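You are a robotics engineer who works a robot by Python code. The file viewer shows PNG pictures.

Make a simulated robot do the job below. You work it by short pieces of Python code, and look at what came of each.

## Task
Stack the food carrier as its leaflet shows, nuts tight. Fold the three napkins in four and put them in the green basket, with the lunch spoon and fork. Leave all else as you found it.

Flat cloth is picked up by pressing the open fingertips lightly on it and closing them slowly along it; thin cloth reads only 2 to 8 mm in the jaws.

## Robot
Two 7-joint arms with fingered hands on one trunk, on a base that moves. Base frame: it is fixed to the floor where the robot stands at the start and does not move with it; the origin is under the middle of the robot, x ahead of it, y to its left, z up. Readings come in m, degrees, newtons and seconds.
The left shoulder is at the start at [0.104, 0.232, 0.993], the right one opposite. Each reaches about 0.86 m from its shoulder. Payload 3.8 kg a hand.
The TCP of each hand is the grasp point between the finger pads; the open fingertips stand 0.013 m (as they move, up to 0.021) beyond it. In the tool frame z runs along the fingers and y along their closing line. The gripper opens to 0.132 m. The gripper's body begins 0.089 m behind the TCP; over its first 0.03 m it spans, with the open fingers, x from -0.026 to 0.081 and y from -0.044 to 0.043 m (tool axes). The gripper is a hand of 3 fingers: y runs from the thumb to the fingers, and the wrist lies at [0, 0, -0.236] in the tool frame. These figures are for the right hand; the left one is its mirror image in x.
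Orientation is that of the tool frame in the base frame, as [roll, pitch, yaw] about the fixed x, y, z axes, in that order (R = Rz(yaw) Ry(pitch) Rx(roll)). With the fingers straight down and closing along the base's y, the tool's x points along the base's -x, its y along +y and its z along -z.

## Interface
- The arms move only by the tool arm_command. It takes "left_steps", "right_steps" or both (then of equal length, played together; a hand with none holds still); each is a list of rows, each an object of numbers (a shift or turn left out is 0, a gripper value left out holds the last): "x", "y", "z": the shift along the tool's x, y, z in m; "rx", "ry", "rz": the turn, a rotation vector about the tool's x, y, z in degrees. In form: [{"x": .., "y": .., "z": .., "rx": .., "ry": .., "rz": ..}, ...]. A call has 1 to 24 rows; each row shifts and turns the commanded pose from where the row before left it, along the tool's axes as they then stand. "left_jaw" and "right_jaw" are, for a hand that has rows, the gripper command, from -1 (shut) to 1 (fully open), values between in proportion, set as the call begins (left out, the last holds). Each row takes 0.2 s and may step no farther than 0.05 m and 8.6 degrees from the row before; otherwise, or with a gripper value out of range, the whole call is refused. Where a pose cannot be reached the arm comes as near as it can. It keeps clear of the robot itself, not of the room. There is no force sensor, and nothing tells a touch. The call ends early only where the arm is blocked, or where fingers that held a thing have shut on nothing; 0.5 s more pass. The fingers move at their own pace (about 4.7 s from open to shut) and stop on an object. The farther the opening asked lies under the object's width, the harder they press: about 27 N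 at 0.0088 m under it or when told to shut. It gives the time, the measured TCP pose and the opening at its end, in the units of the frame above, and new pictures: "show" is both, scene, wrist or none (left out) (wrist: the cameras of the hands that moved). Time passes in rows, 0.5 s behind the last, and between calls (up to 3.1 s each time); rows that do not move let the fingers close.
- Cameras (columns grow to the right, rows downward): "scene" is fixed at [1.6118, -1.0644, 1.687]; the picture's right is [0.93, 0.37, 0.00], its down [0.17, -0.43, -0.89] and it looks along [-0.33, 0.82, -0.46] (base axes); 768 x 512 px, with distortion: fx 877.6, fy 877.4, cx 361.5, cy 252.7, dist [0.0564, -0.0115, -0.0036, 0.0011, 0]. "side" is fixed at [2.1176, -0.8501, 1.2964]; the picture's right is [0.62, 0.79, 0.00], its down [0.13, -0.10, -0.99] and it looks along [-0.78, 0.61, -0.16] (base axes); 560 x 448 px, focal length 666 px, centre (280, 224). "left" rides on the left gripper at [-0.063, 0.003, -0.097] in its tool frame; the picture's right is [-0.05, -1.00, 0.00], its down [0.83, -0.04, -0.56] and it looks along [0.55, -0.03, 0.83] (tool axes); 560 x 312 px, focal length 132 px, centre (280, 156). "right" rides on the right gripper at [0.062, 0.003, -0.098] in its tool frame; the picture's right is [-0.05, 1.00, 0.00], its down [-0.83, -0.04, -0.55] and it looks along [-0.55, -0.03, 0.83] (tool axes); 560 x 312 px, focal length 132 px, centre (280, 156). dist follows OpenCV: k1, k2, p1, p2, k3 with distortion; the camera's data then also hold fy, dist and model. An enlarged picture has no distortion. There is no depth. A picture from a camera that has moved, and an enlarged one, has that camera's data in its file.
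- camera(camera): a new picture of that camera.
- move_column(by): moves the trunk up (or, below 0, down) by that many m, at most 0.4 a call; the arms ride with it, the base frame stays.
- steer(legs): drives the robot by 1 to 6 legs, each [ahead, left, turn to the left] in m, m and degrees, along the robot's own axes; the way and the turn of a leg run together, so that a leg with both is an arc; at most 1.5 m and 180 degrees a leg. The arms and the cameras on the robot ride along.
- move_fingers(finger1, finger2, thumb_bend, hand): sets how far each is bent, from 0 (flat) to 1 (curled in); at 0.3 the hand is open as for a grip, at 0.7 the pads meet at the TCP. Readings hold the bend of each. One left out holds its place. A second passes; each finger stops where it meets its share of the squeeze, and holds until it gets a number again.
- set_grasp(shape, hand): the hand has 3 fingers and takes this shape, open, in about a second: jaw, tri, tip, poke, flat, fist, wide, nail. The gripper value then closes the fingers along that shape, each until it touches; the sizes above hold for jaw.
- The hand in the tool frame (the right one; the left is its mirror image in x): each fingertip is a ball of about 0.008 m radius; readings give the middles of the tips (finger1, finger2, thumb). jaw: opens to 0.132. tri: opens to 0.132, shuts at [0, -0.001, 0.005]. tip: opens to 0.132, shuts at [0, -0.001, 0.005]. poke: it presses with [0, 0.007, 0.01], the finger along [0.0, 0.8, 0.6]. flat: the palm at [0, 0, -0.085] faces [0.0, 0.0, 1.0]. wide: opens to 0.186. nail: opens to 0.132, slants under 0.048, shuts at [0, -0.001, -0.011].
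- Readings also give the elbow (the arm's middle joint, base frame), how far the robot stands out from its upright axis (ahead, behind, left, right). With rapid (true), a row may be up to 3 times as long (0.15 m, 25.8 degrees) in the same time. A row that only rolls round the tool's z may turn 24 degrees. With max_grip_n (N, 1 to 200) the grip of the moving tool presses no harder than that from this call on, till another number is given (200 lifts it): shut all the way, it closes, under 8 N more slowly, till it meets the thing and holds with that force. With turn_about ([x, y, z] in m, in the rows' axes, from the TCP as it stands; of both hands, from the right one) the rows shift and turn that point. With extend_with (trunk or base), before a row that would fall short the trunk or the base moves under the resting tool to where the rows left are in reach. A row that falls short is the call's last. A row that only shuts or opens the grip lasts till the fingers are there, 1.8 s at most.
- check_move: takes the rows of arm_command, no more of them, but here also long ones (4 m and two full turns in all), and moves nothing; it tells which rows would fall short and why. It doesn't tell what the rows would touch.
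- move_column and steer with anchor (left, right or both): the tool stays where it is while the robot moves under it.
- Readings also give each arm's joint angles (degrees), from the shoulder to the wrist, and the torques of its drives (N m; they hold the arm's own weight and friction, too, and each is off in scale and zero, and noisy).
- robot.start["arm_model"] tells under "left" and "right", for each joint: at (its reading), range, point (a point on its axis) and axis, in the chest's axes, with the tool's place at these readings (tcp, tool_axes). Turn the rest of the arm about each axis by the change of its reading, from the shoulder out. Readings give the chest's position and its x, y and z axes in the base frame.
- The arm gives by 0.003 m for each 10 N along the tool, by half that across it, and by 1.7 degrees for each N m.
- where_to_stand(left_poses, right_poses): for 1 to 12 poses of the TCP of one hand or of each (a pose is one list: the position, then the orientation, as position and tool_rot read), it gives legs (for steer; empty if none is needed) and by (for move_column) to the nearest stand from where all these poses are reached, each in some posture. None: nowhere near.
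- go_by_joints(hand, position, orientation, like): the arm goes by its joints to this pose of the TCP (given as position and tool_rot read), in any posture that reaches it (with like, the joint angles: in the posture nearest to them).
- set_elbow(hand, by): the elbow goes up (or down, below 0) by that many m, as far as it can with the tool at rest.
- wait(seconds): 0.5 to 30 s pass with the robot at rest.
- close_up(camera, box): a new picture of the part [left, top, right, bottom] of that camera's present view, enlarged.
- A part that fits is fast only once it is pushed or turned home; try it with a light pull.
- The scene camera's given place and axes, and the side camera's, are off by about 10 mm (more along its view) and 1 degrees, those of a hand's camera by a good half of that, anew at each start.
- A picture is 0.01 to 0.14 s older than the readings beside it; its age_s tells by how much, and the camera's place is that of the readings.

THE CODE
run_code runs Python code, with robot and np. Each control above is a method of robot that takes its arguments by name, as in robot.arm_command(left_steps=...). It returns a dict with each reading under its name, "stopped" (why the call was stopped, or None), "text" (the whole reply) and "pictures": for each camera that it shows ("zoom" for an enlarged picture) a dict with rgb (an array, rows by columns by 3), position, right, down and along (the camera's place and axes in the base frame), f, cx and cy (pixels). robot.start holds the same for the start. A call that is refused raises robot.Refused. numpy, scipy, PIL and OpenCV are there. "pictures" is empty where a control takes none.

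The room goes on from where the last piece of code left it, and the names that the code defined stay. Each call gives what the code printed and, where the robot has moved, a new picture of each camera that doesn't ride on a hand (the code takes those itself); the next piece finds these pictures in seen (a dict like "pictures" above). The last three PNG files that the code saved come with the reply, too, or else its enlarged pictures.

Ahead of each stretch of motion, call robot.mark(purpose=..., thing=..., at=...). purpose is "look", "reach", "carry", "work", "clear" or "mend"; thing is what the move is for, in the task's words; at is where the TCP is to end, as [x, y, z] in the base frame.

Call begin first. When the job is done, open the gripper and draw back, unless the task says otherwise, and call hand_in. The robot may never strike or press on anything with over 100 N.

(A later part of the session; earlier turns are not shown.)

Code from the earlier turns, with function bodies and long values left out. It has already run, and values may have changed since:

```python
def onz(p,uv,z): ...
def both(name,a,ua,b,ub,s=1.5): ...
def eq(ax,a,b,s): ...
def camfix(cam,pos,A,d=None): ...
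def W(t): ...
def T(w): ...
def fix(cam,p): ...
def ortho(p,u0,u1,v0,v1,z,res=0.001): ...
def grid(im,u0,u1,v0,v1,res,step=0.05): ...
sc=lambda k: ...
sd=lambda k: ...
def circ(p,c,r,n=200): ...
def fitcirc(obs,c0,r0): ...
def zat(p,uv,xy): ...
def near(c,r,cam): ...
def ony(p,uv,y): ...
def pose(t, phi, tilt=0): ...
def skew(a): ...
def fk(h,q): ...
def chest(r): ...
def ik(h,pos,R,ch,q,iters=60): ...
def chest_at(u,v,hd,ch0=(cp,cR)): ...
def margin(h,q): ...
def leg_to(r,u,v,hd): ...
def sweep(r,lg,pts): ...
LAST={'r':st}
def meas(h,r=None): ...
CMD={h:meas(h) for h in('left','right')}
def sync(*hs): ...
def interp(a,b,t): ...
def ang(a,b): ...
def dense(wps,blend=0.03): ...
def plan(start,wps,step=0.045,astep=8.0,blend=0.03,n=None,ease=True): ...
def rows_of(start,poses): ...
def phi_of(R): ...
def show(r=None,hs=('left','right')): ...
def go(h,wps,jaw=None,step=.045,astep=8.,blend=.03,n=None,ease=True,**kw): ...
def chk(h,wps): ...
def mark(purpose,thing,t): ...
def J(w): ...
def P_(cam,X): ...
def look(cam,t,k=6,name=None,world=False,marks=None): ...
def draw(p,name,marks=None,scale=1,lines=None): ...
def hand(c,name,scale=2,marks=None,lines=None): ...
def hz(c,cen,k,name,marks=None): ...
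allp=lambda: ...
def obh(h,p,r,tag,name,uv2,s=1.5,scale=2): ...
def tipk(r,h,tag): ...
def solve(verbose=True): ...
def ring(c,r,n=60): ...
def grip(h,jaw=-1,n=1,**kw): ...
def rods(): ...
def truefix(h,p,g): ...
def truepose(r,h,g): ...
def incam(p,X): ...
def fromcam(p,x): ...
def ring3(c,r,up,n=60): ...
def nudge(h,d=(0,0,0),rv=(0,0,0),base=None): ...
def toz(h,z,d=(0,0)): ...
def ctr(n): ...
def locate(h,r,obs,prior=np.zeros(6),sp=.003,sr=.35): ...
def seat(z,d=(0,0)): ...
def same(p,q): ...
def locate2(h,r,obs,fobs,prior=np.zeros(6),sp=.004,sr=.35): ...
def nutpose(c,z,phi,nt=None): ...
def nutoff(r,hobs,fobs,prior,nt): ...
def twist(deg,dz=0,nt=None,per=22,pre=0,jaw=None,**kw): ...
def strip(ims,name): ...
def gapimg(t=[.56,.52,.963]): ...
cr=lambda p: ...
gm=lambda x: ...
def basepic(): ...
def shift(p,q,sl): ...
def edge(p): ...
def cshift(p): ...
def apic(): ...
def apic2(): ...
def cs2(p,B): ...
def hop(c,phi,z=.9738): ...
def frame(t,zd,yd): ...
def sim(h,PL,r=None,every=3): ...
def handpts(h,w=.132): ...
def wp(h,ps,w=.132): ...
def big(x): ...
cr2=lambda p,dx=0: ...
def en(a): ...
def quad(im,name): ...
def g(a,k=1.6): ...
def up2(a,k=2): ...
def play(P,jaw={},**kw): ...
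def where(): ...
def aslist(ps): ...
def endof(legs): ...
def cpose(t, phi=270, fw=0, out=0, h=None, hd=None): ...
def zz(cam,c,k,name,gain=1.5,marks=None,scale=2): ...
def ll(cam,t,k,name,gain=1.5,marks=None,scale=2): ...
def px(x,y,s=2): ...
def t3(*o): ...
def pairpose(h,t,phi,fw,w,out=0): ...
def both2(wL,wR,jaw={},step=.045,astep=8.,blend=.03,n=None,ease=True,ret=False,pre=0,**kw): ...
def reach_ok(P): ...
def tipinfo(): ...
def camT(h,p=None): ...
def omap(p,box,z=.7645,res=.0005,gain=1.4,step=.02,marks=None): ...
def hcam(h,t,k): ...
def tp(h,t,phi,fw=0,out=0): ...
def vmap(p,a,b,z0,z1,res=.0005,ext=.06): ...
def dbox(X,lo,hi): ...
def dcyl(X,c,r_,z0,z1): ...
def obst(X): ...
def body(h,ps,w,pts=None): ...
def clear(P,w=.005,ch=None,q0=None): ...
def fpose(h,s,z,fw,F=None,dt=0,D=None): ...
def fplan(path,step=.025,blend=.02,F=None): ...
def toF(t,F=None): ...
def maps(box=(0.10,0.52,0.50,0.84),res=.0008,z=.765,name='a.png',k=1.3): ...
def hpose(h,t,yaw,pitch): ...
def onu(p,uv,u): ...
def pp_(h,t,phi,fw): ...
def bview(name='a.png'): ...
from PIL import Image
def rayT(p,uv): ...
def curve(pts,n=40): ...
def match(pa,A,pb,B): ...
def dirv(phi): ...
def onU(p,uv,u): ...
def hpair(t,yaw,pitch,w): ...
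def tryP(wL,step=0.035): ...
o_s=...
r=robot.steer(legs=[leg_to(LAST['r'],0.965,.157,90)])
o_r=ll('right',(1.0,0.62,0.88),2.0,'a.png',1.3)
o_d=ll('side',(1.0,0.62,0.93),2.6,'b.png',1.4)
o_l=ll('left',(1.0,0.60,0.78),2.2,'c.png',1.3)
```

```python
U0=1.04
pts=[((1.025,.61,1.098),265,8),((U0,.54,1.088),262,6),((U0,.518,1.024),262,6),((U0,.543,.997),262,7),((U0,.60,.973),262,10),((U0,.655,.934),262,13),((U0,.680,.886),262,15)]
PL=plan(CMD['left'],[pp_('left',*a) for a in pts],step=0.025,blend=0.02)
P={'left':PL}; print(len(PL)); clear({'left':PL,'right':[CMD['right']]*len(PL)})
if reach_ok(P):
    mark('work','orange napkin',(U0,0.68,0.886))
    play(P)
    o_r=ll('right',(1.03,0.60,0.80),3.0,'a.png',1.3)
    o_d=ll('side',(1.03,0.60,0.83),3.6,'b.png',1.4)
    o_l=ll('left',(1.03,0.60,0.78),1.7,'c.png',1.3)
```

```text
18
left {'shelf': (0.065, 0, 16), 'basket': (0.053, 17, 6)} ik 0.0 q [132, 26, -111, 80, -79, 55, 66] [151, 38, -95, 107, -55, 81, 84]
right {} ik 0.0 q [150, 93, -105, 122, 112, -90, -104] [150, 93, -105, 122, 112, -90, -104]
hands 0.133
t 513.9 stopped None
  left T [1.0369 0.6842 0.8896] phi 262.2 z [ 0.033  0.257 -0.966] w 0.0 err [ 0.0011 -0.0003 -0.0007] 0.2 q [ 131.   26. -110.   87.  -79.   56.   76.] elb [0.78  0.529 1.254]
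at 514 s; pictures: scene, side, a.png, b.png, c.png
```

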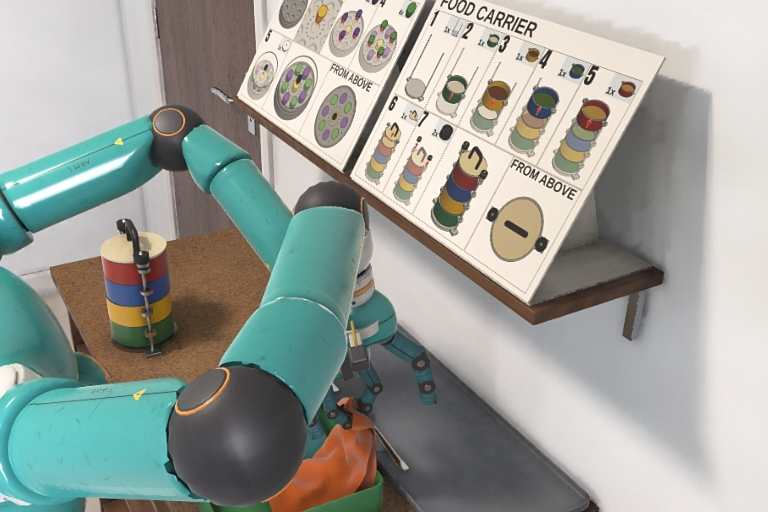

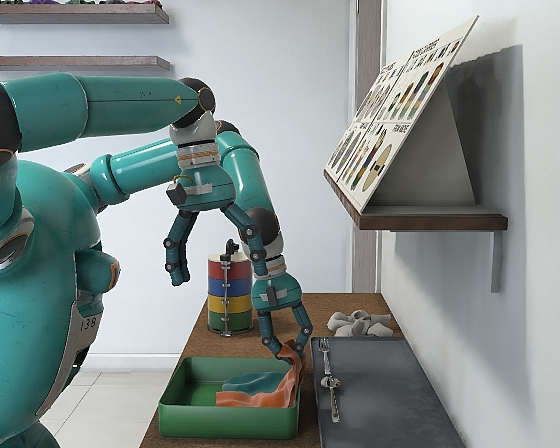

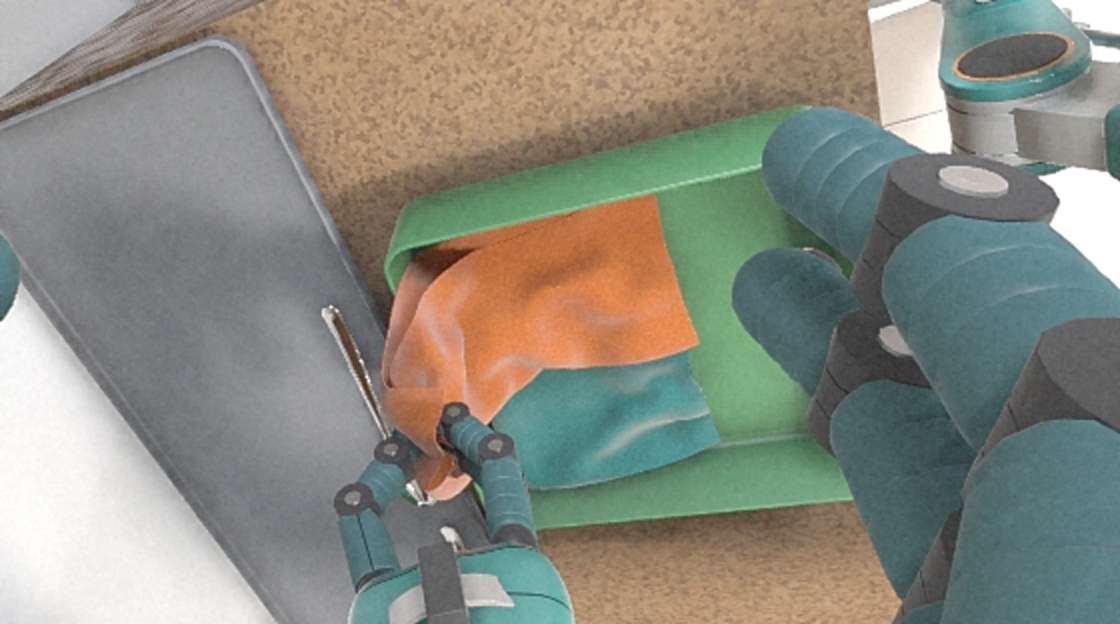

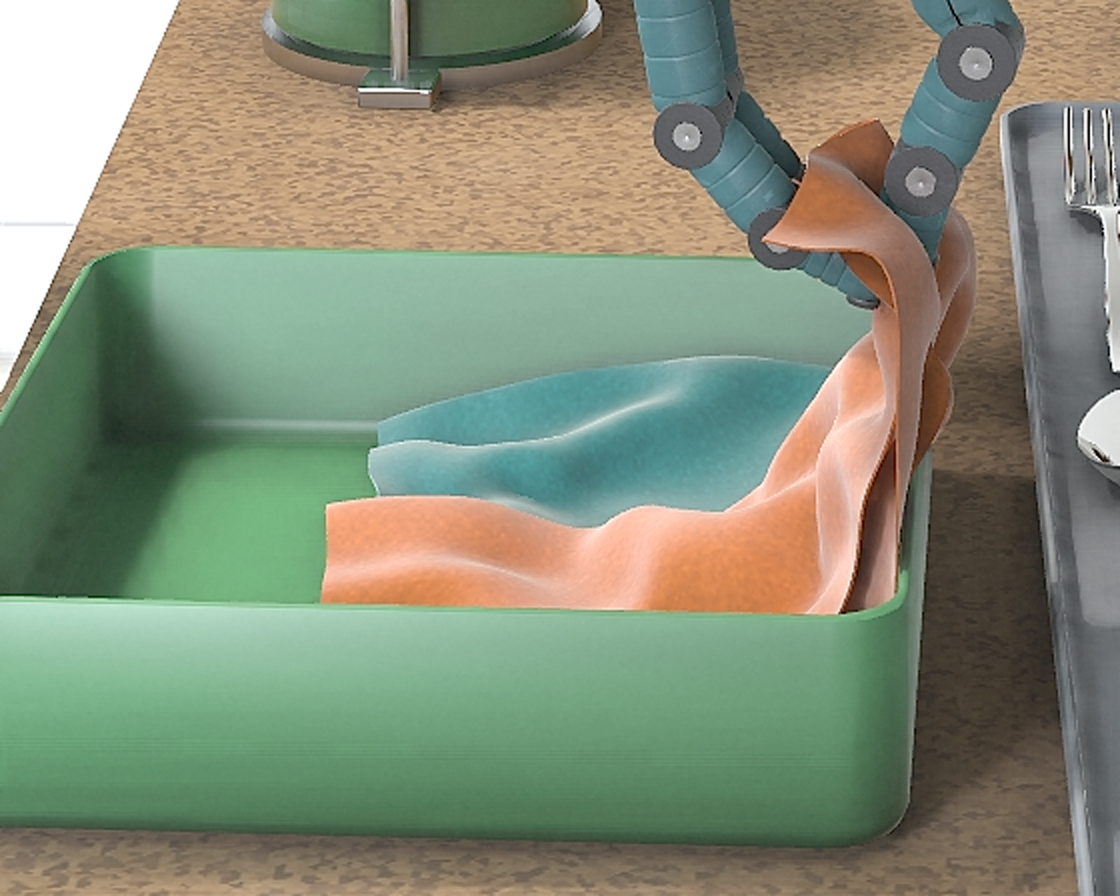

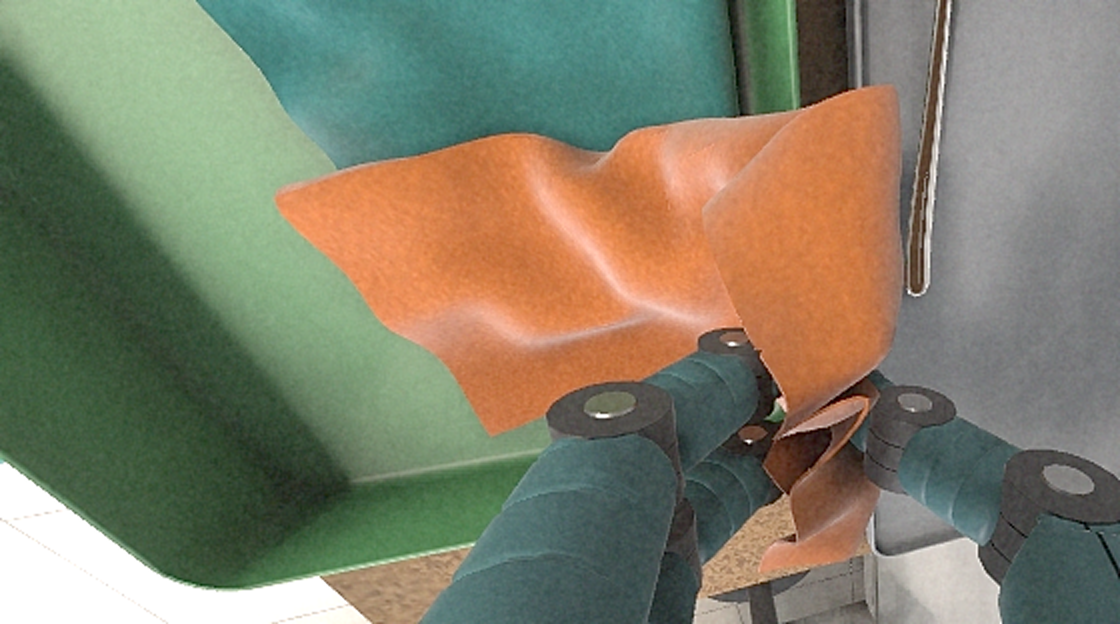

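```python
t3((o_l,px(276,200)),(o_r,px(697,345)),(o_d,px(327,505)))
print(T(onz(o_l,px(493,436),0.769)), T(onz(o_r,px(655,197),0.769)))
t3((o_r,px(388,386)),(o_d,px(762,240)))
tipinfo()
```

```text
[0.9796 0.535  0.791 ] [0.0044, 0.0035, 0.0019]
[1.0853 0.5449 0.769 ] [1.0722 0.5331 0.769 ]
[1.0987 0.658  0.9149] [0.0073, 0.0073]
left [[1.0281, 0.6756, 0.8829], [1.0532, 0.6758, 0.8861], [1.042, 0.6853, 0.8886]] [17.73, 5.32, 5.5, -2.67, -0.18, 0.08, 0.17] [0.71, 0.72, 0.7]
right [[1.2497, 0.5105, 1.0743], [1.2275, 0.5192, 1.0746], [1.2804, 0.631, 1.0978]] [10.76, -3.0, 5.54, -3.8, -0.11, 0.07, -0.06] [0.37, 0.37, 0.37]
at 514 s; pictures: none, as the robot has not moved
```

```python
pts=[((1.039,.63,.868),263,10),((1.037,.583,.833),265,2),((1.036,.562,.811),266,-6),((1.036,.567,.796),266,-8)]
PL=plan(CMD['left'],[pp_('left',*a) for a in pts],step=0.02,blend=0.015)
P={'left':PL}; print(len(PL)); clear({'left':PL,'right':[CMD['right']]*len(PL)})
if reach_ok(P):
    mark('work','orange napkin',(1.036,0.567,0.80))
    play(P)
    o_r=ll('right',(1.03,0.60,0.79),3.6,'a.png',1.3)
    o_d=ll('side',(1.03,0.60,0.81),4.2,'b.png',1.4)
    o_l=ll('left',(1.03,0.59,0.78),1.6,'c.png',1.3)
```

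```text
9
left {'basket': (0.052, 1, 12)} ik 0.0001 q [120, 22, -110, 87, -79, 55, 74] [131, 26, -108, 95, -66, 60, 82]
right {} ik 0.0 q [150, 93, -105, 122, 112, -90, -104] [150, 93, -105, 122, 112, -90, -104]
hands 0.155
t 516.2 stopped None
  left T [1.0325 0.573  0.8003] phi 266.1 z [-0.011 -0.139 -0.99 ] w 0.0 err [ 0.0004 -0.0009 -0.0001] 0.1 q [ 120.   22. -107.   87.  -67.   60.   74.] elb [0.783 0.546 1.184]
at 516 s; pictures: scene, side, a.png, b.png, c.png
```

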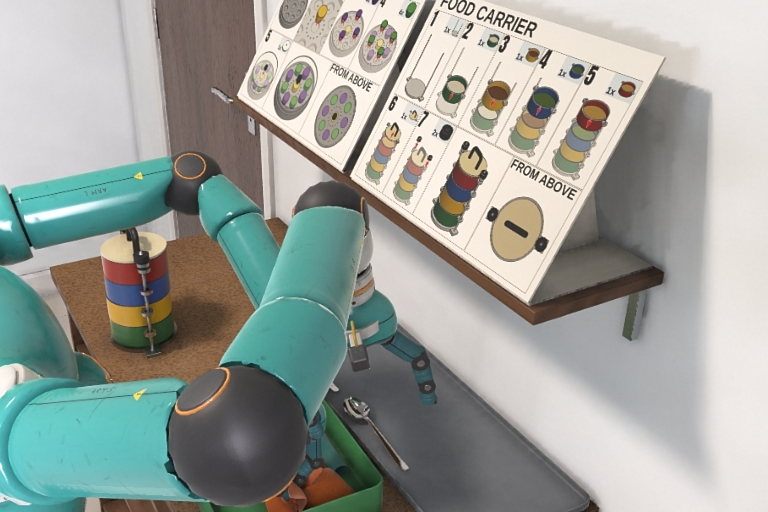

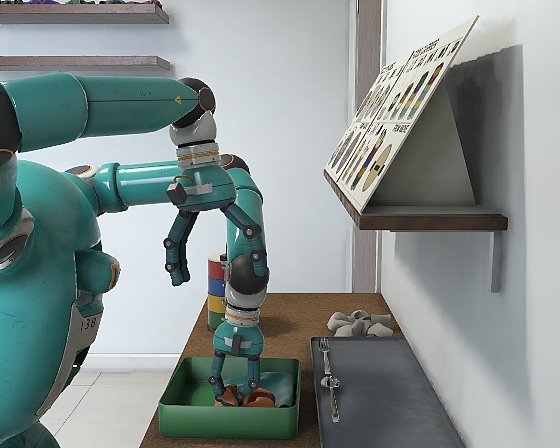

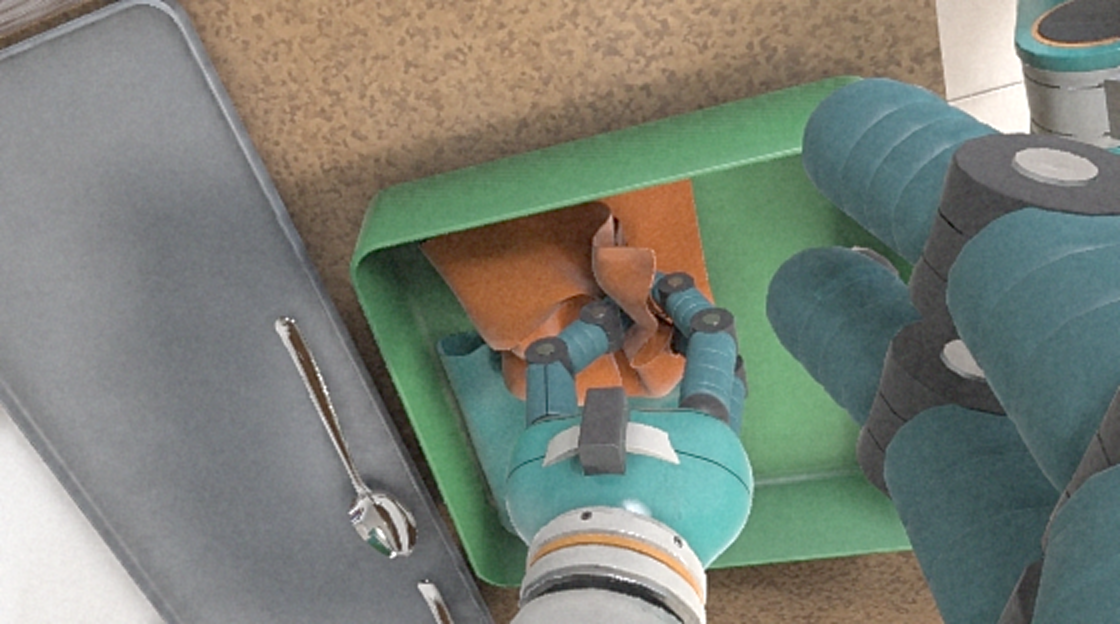

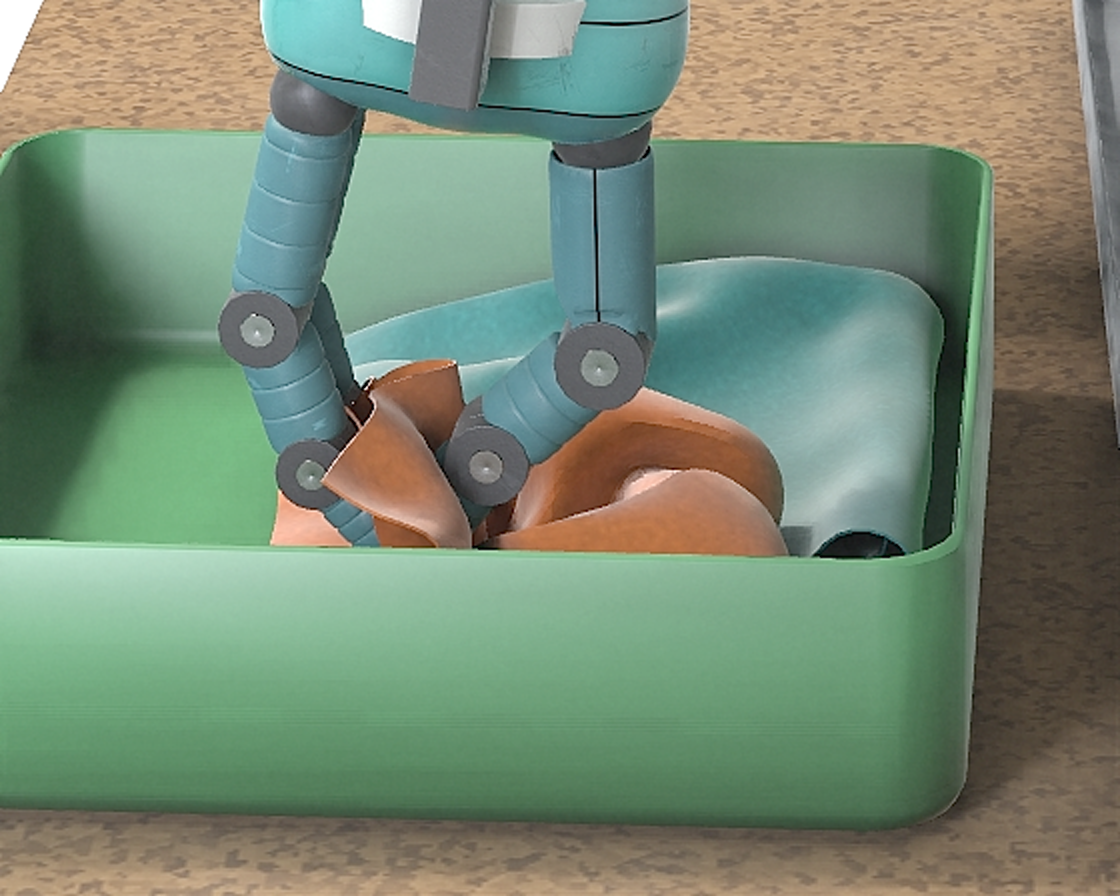

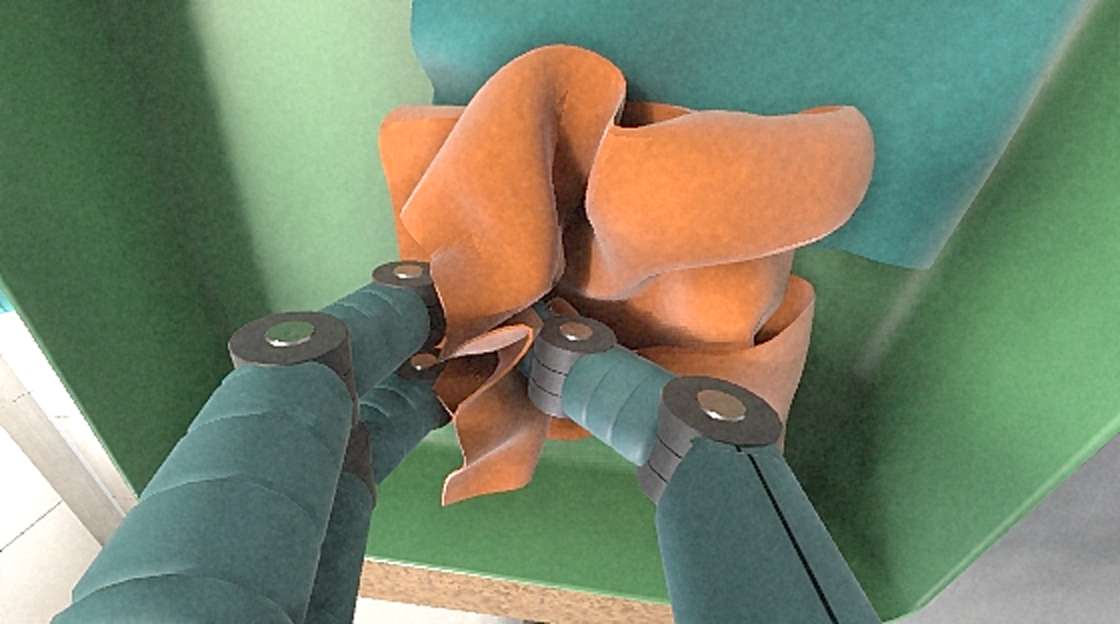

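```python
PL=plan(CMD['left'],[tp('left',(1.036,0.556,0.799),266,6)],n=5,ease=False)
PL+=plan(PL[-1],[tp('left',(1.036,0.526,0.797),266,0)],n=4,ease=False)
P={'left':PL}; clear({'left':PL,'right':[CMD['right']]*len(PL)},0.03)
if reach_ok(P):
    mark('clear','orange napkin',(1.036,0.526,0.80))
    play(P,{'left':J(0.03)})
    o_r=ll('right',(1.03,0.60,0.79),3.6,'a.png',1.3)
    o_d=ll('side',(1.03,0.60,0.81),4.2,'b.png',1.4)
    o_l=ll('left',(1.03,0.59,0.78),1.6,'c.png',1.3); tipinfo()
```

```text
left {'basket': (0.018, 8, 3)} ik 0.0001 q [121, 21, -115, 90, -85, 49, 78] [128, 23, -109, 102, -70, 58, 98]
right {} ik 0.0 q [150, 93, -105, 122, 112, -90, -104] [150, 93, -105, 122, 112, -90, -104]
hands 0.16
t 518.5 stopped None
  left T [1.0331 0.5313 0.7951] phi 266.1 z [-0.003  0.    -1.   ] w 0.0308 err [ 0.0011 -0.0007 -0.0004] 0.2 q [ 127.   21. -113.  102.  -78.   50.   94.] elb [0.801 0.536 1.22 ]
left [[1.0229, 0.5026, 0.7914], [1.0476, 0.5008, 0.7922], [1.0385, 0.5497, 0.7919]] [15.97, 4.66, 5.69, -1.65, 0.2, 0.27, 0.04] [0.61, 0.61, 0.61]
right [[1.2496, 0.5106, 1.0742], [1.2274, 0.5193, 1.0745], [1.2803, 0.6312, 1.0977]] [10.6, -3.19, 5.08, -3.86, -0.13, 0.09, -0.03] [0.37, 0.37, 0.37]
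at 518 s; pictures: scene, side, a.png, b.png, c.png
```

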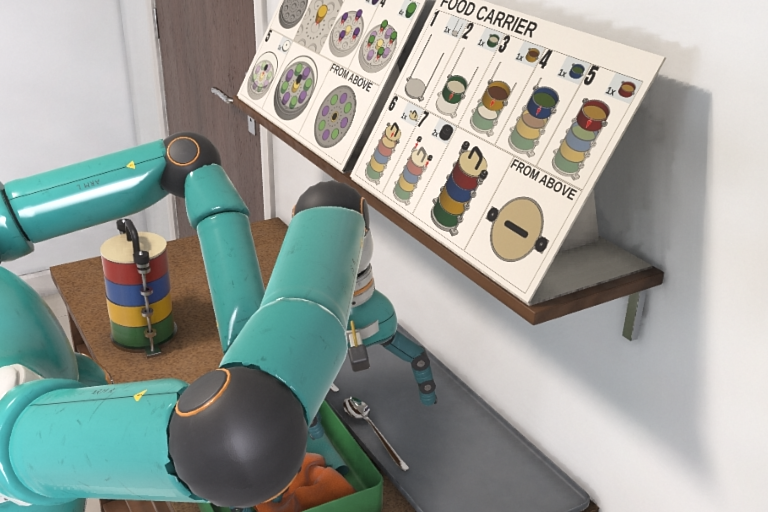

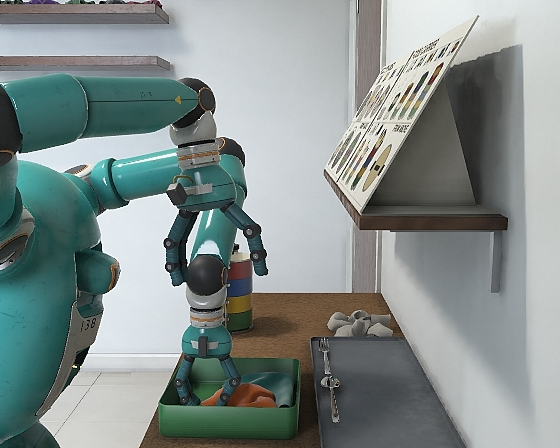

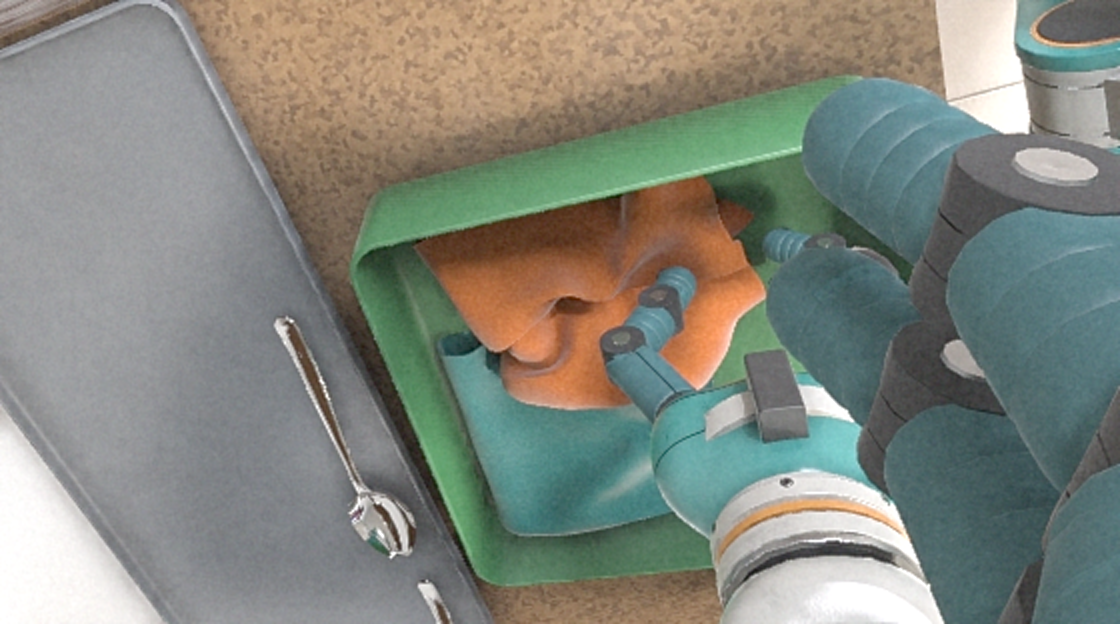

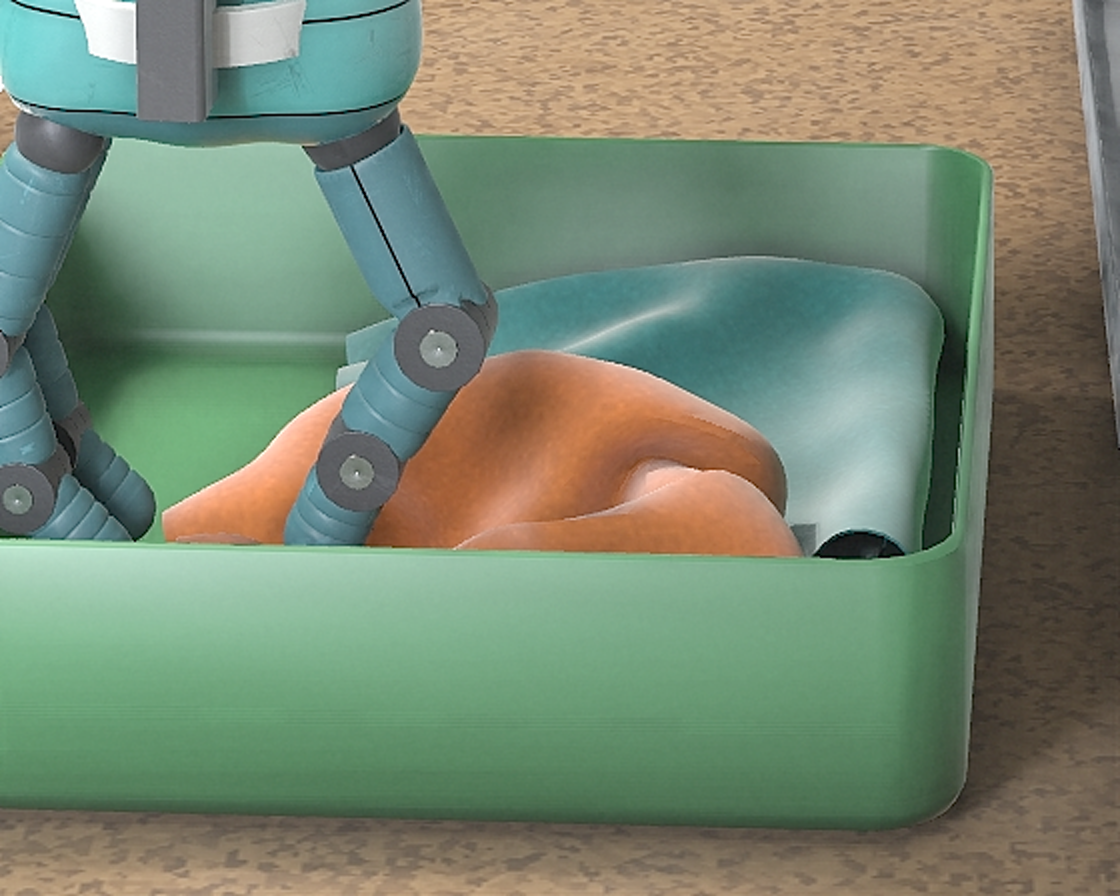

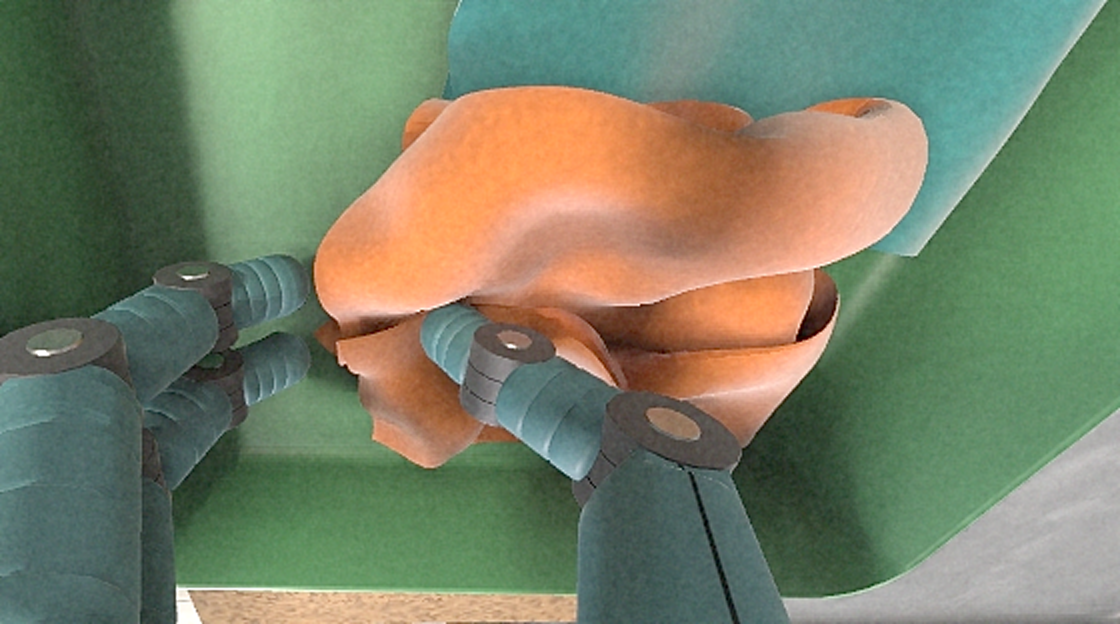

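```python
mark('work','orange napkin',(1.036,0.55,0.793))
PL=plan(CMD['left'],[tp('left',(1.036,0.530,0.793),266,0),tp('left',(1.036,0.551,0.793),266,0)],n=4,blend=0.003)
PL+=plan(PL[-1],[tp('left',(1.034,0.548,0.83),266,0),tp('left',(1.02,0.555,0.89),266,0)],step=0.03)
P={'left':PL}
if reach_ok(P):
    play(P)
    o_r=ll('right',(1.03,0.60,0.79),3.6,'a.png',1.3)
    o_d=ll('side',(1.03,0.60,0.81),4.2,'b.png',1.4)
    o_l=ll('left',(1.03,0.59,0.78),2.2,'c.png',1.3); tipinfo()
```

```text
t 520.7 stopped None
  left T [1.0167 0.5605 0.889 ] phi 266.0 z [-0.002  0.    -1.   ] w 0.0308 err [ 0.0007 -0.0005  0.0005] 0.1 q [ 134.   30. -107.  103.  -68.   59.   84.] elb [0.759 0.525 1.272]
left [[1.0065, 0.5319, 0.8853], [1.0312, 0.53, 0.8861], [1.0222, 0.5789, 0.8858]] [15.84, 4.99, 6.18, -2.08, 0.23, 0.27, 0.09] [0.61, 0.61, 0.61]
right [[1.2497, 0.5106, 1.0742], [1.2275, 0.5193, 1.0745], [1.2804, 0.6312, 1.0975]] [10.45, -4.1, 5.79, -3.63, -0.1, 0.07, -0.07] [0.37, 0.37, 0.37]
at 521 s; pictures: scene, side, a.png, b.png, c.png
```

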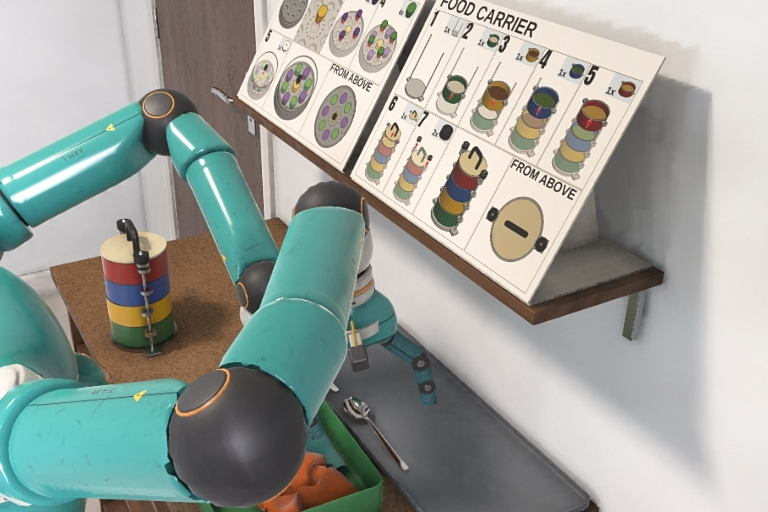

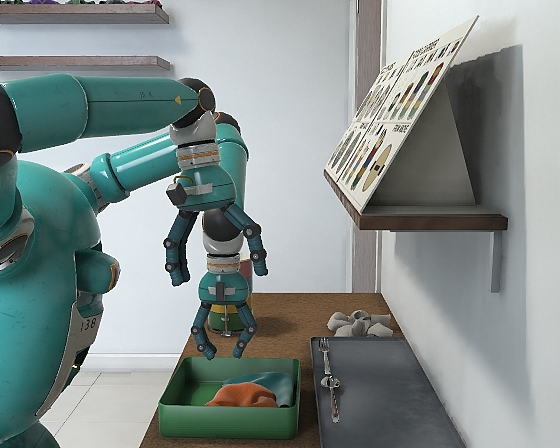

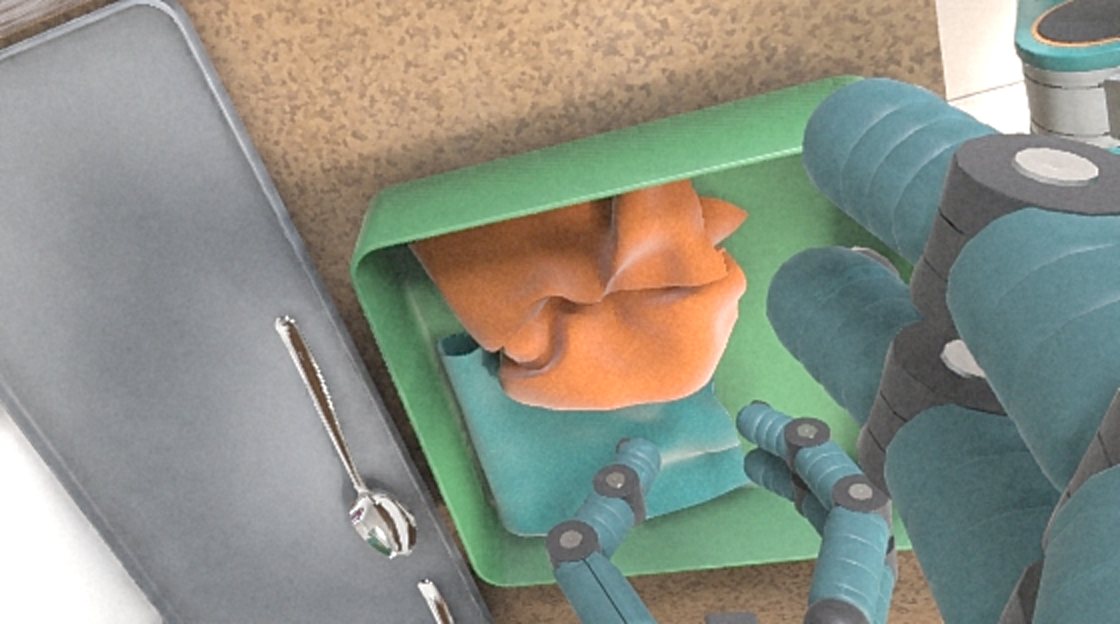

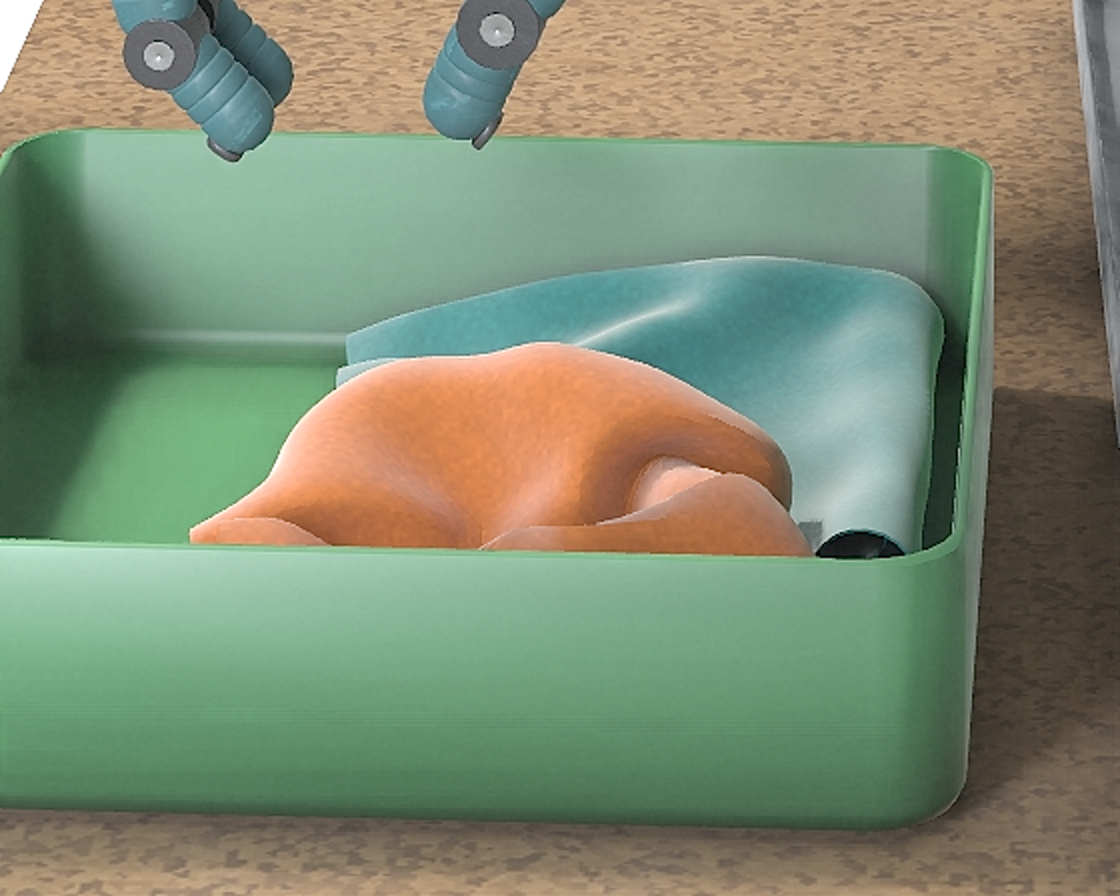

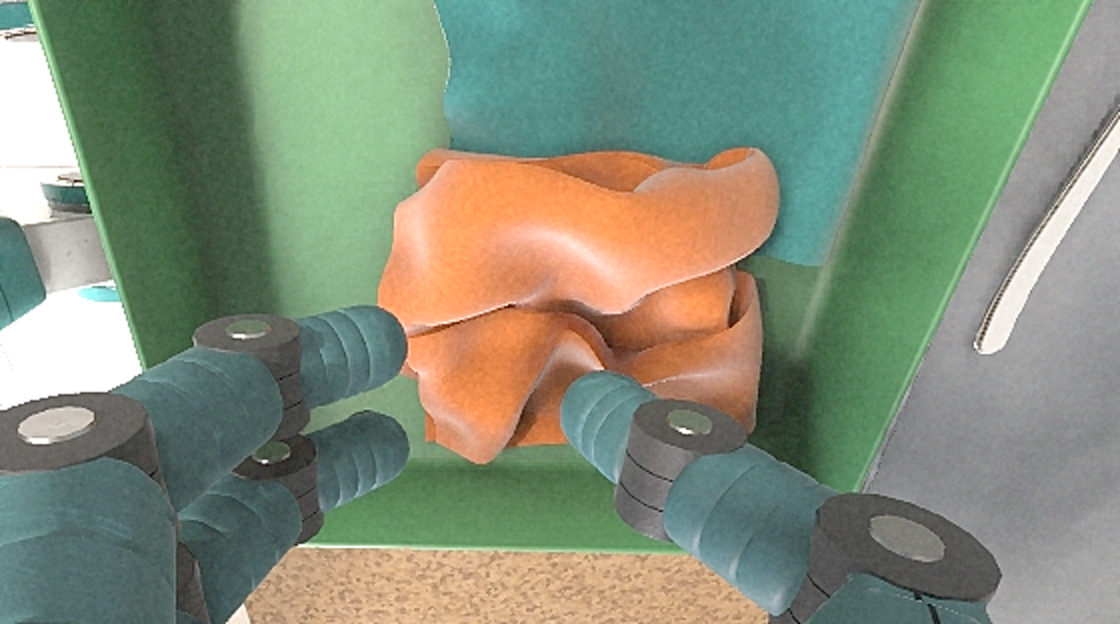

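```python
o_l=ll('left',(1.035,0.59,0.79),4.2,'a.png',1.2)
o_r=ll('right',(1.035,0.59,0.79),8,'b.png',1.1)
o_s=ll('scene',(1.035,0.59,0.79),6,'c.png',1.3,scale=1.5)
```

```text
at 521 s; pictures: a.png, b.png, c.png
```

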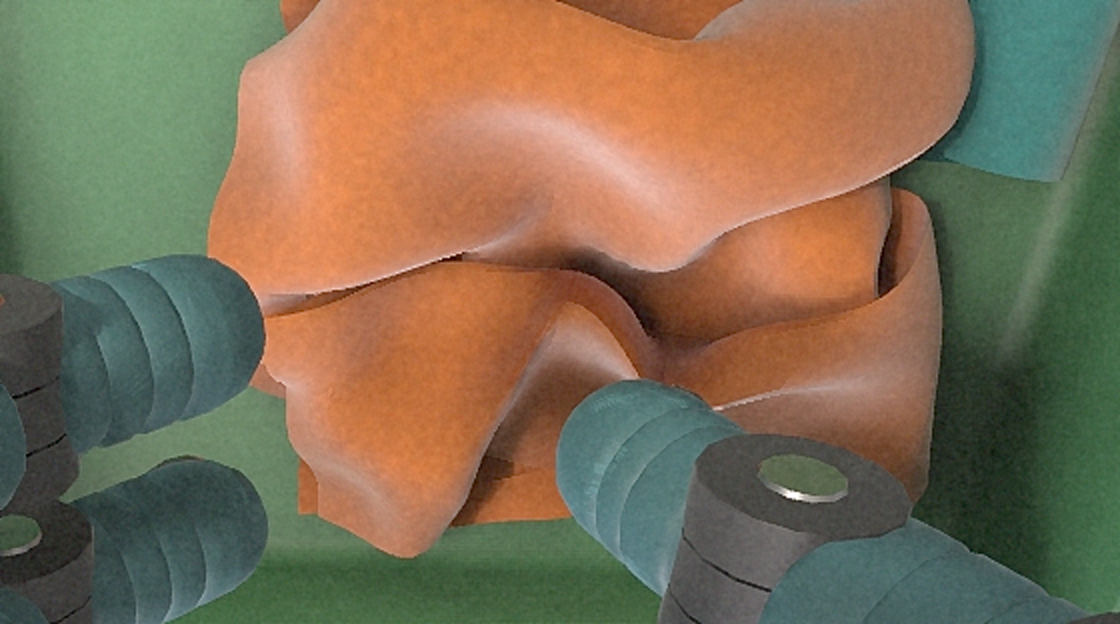

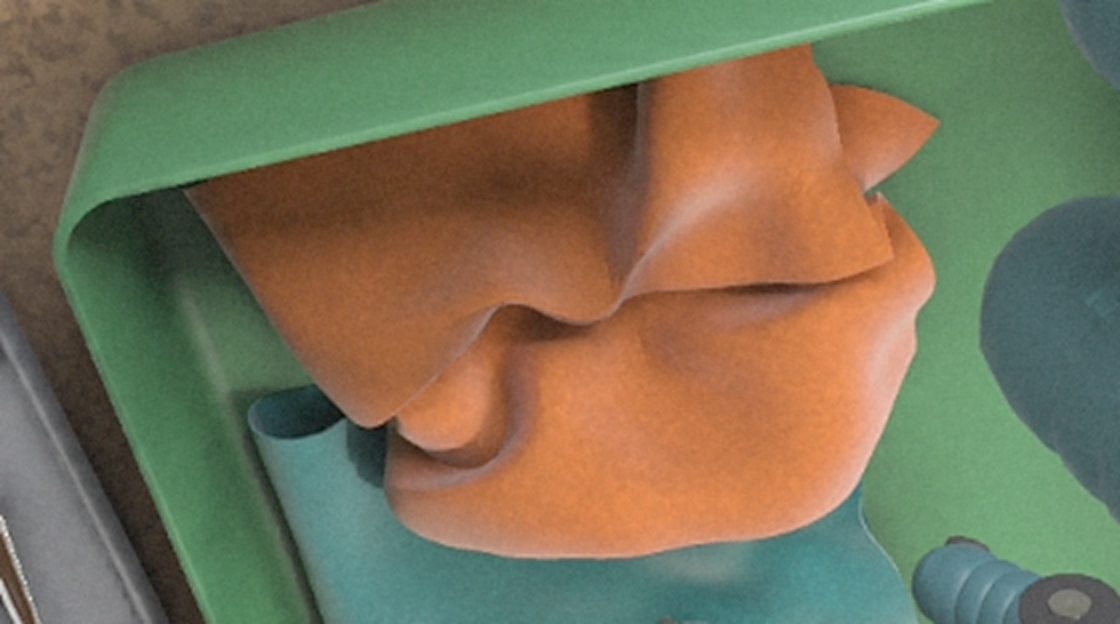

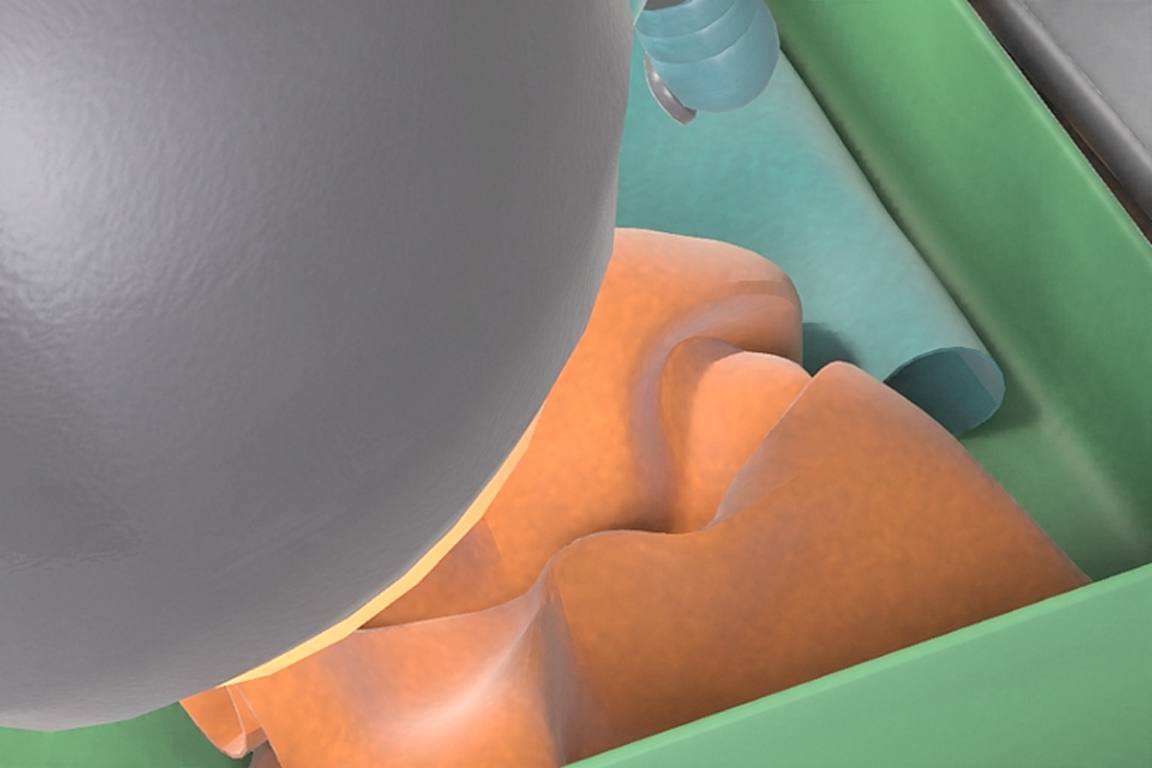

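```python
o_l1=ll('left',(1.03,0.59,0.78),2.2,'c.png',1.3)
Image.fromarray(np.concatenate([np.array(omap(o_l1,(0.94,1.13,0.48,0.70),z=0.785,res=0.00035,gain=1.2)),np.array(omap(o_r,(0.94,1.13,0.48,0.70),z=0.785,res=0.00035,gain=1.1))],1)).save('a.png')
print('tip'); t3((o_r,px(938,123)),(o_l,px(252,378)))
print('pleat front'); t3((o_r,px(891,260)),(o_l,px(255,318)))
print('back pleat');t3((o_r,px(380,425)),(o_l,px(905,190)),(o_s,px(835,364,1.5)))
print('kink');t3((o_r,px(622,300)),(o_l,px(565,303)),(o_s,px(548,575,1.5)))
print('lobe'); match(o_l,[(690,40),(560,0)],o_d,[(280,450),(330,390),(400,358),(550,343),(640,365),(720,415),(785,460)])
```

```text
tip
[1.0532 0.5171 0.7763] [0.0119, 0.0119]
pleat front
[1.0331 0.5272 0.7937] [0.0062, 0.0062]
back pleat
[1.0141 0.6446 0.7901] [0.0066, 0.0041, 0.0029]
kink
[1.0338 0.5842 0.788 ] [0.0076, 0.0068, 0.0014]
lobe
(690, 40) [([0.9845, 0.6023, 0.8146], -0.0003, [581, 350])]
(560, 0) [([0.9792, 0.5836, 0.813], -0.0, [501, 347])]
at 521 s; pictures: c.png, a.png
```

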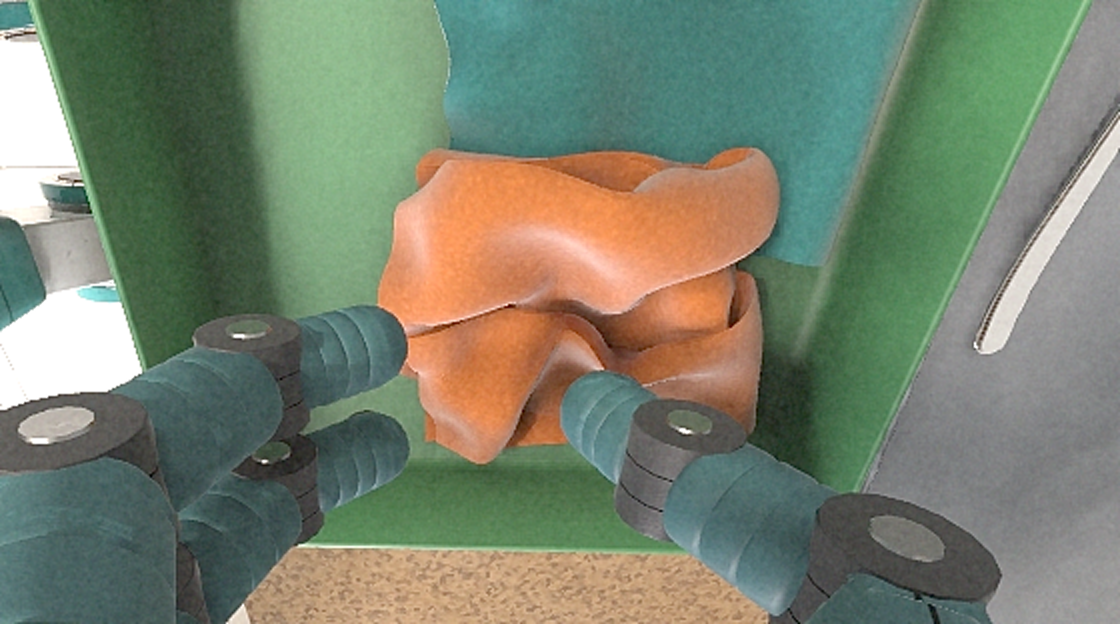

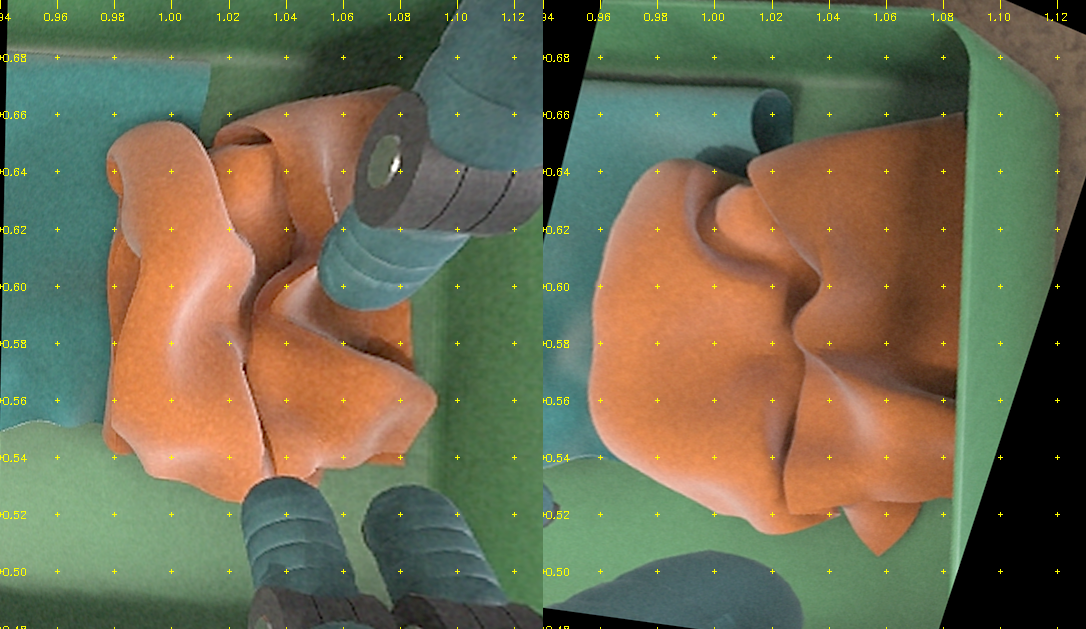

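```python
def zT(ps): 
    p,R=ps; return (T(p+R[:,2])-T(p)).round(2)
w1=0.054
eL=pairpose('left',(1.010,0.555,0.794),270,0,w1,22); eR=pairpose('right',(1.066,0.552,0.782),270,-1,0.06,8)
print(zT(eL),zT(eR))
wL=[pairpose('left',(1.004,0.553,0.85),268,0,w1,22),eL]
wR=[tp('right',(1.13,0.58,0.95),262,3,8),pairpose('right',(1.072,0.552,0.85),270,0,0.06,8),eR]
PR=plan(CMD['right'],wR,step=0.04); n=len(PR)
PL=plan(CMD['left'],wL,n=n)
P={'left':PL,'right':PR}; print(n,reach_ok(P)); clear(P,0.06)
```

```text
[ 0.37  0.   -0.93] [ 0.14 -0.02 -0.99]
right right hand would fall short: row 7, 8, 9, 10, 11 (row 7: the arm would meet the other arm; short by 0.032 m and 2.0 degrees; the last pose is in reach with the trunk moved by -0.2 m; with extend_with the robot looks for a place from which the rows are in reach)
right fingertips at the last pose, as now bent (base frame): [[1.166, -0.27, 0.784], [1.147, -0.255, 0.781], [1.237, -0.164, 0.781]]
11 False
left {'basket': (0.028, 10, 18)} ik 0.0001 q [116, 32, -111, 104, -82, 32, 78] [133, 44, -107, 108, -69, 57, 84]
right {'basket': (0.02, 8, 0)} ik 0.0 q [118, 41, -113, 106, 95, -88, -103] [149, 91, -106, 124, 111, -61, -94]
hands 0.011
at 521 s; pictures: scene, side
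```

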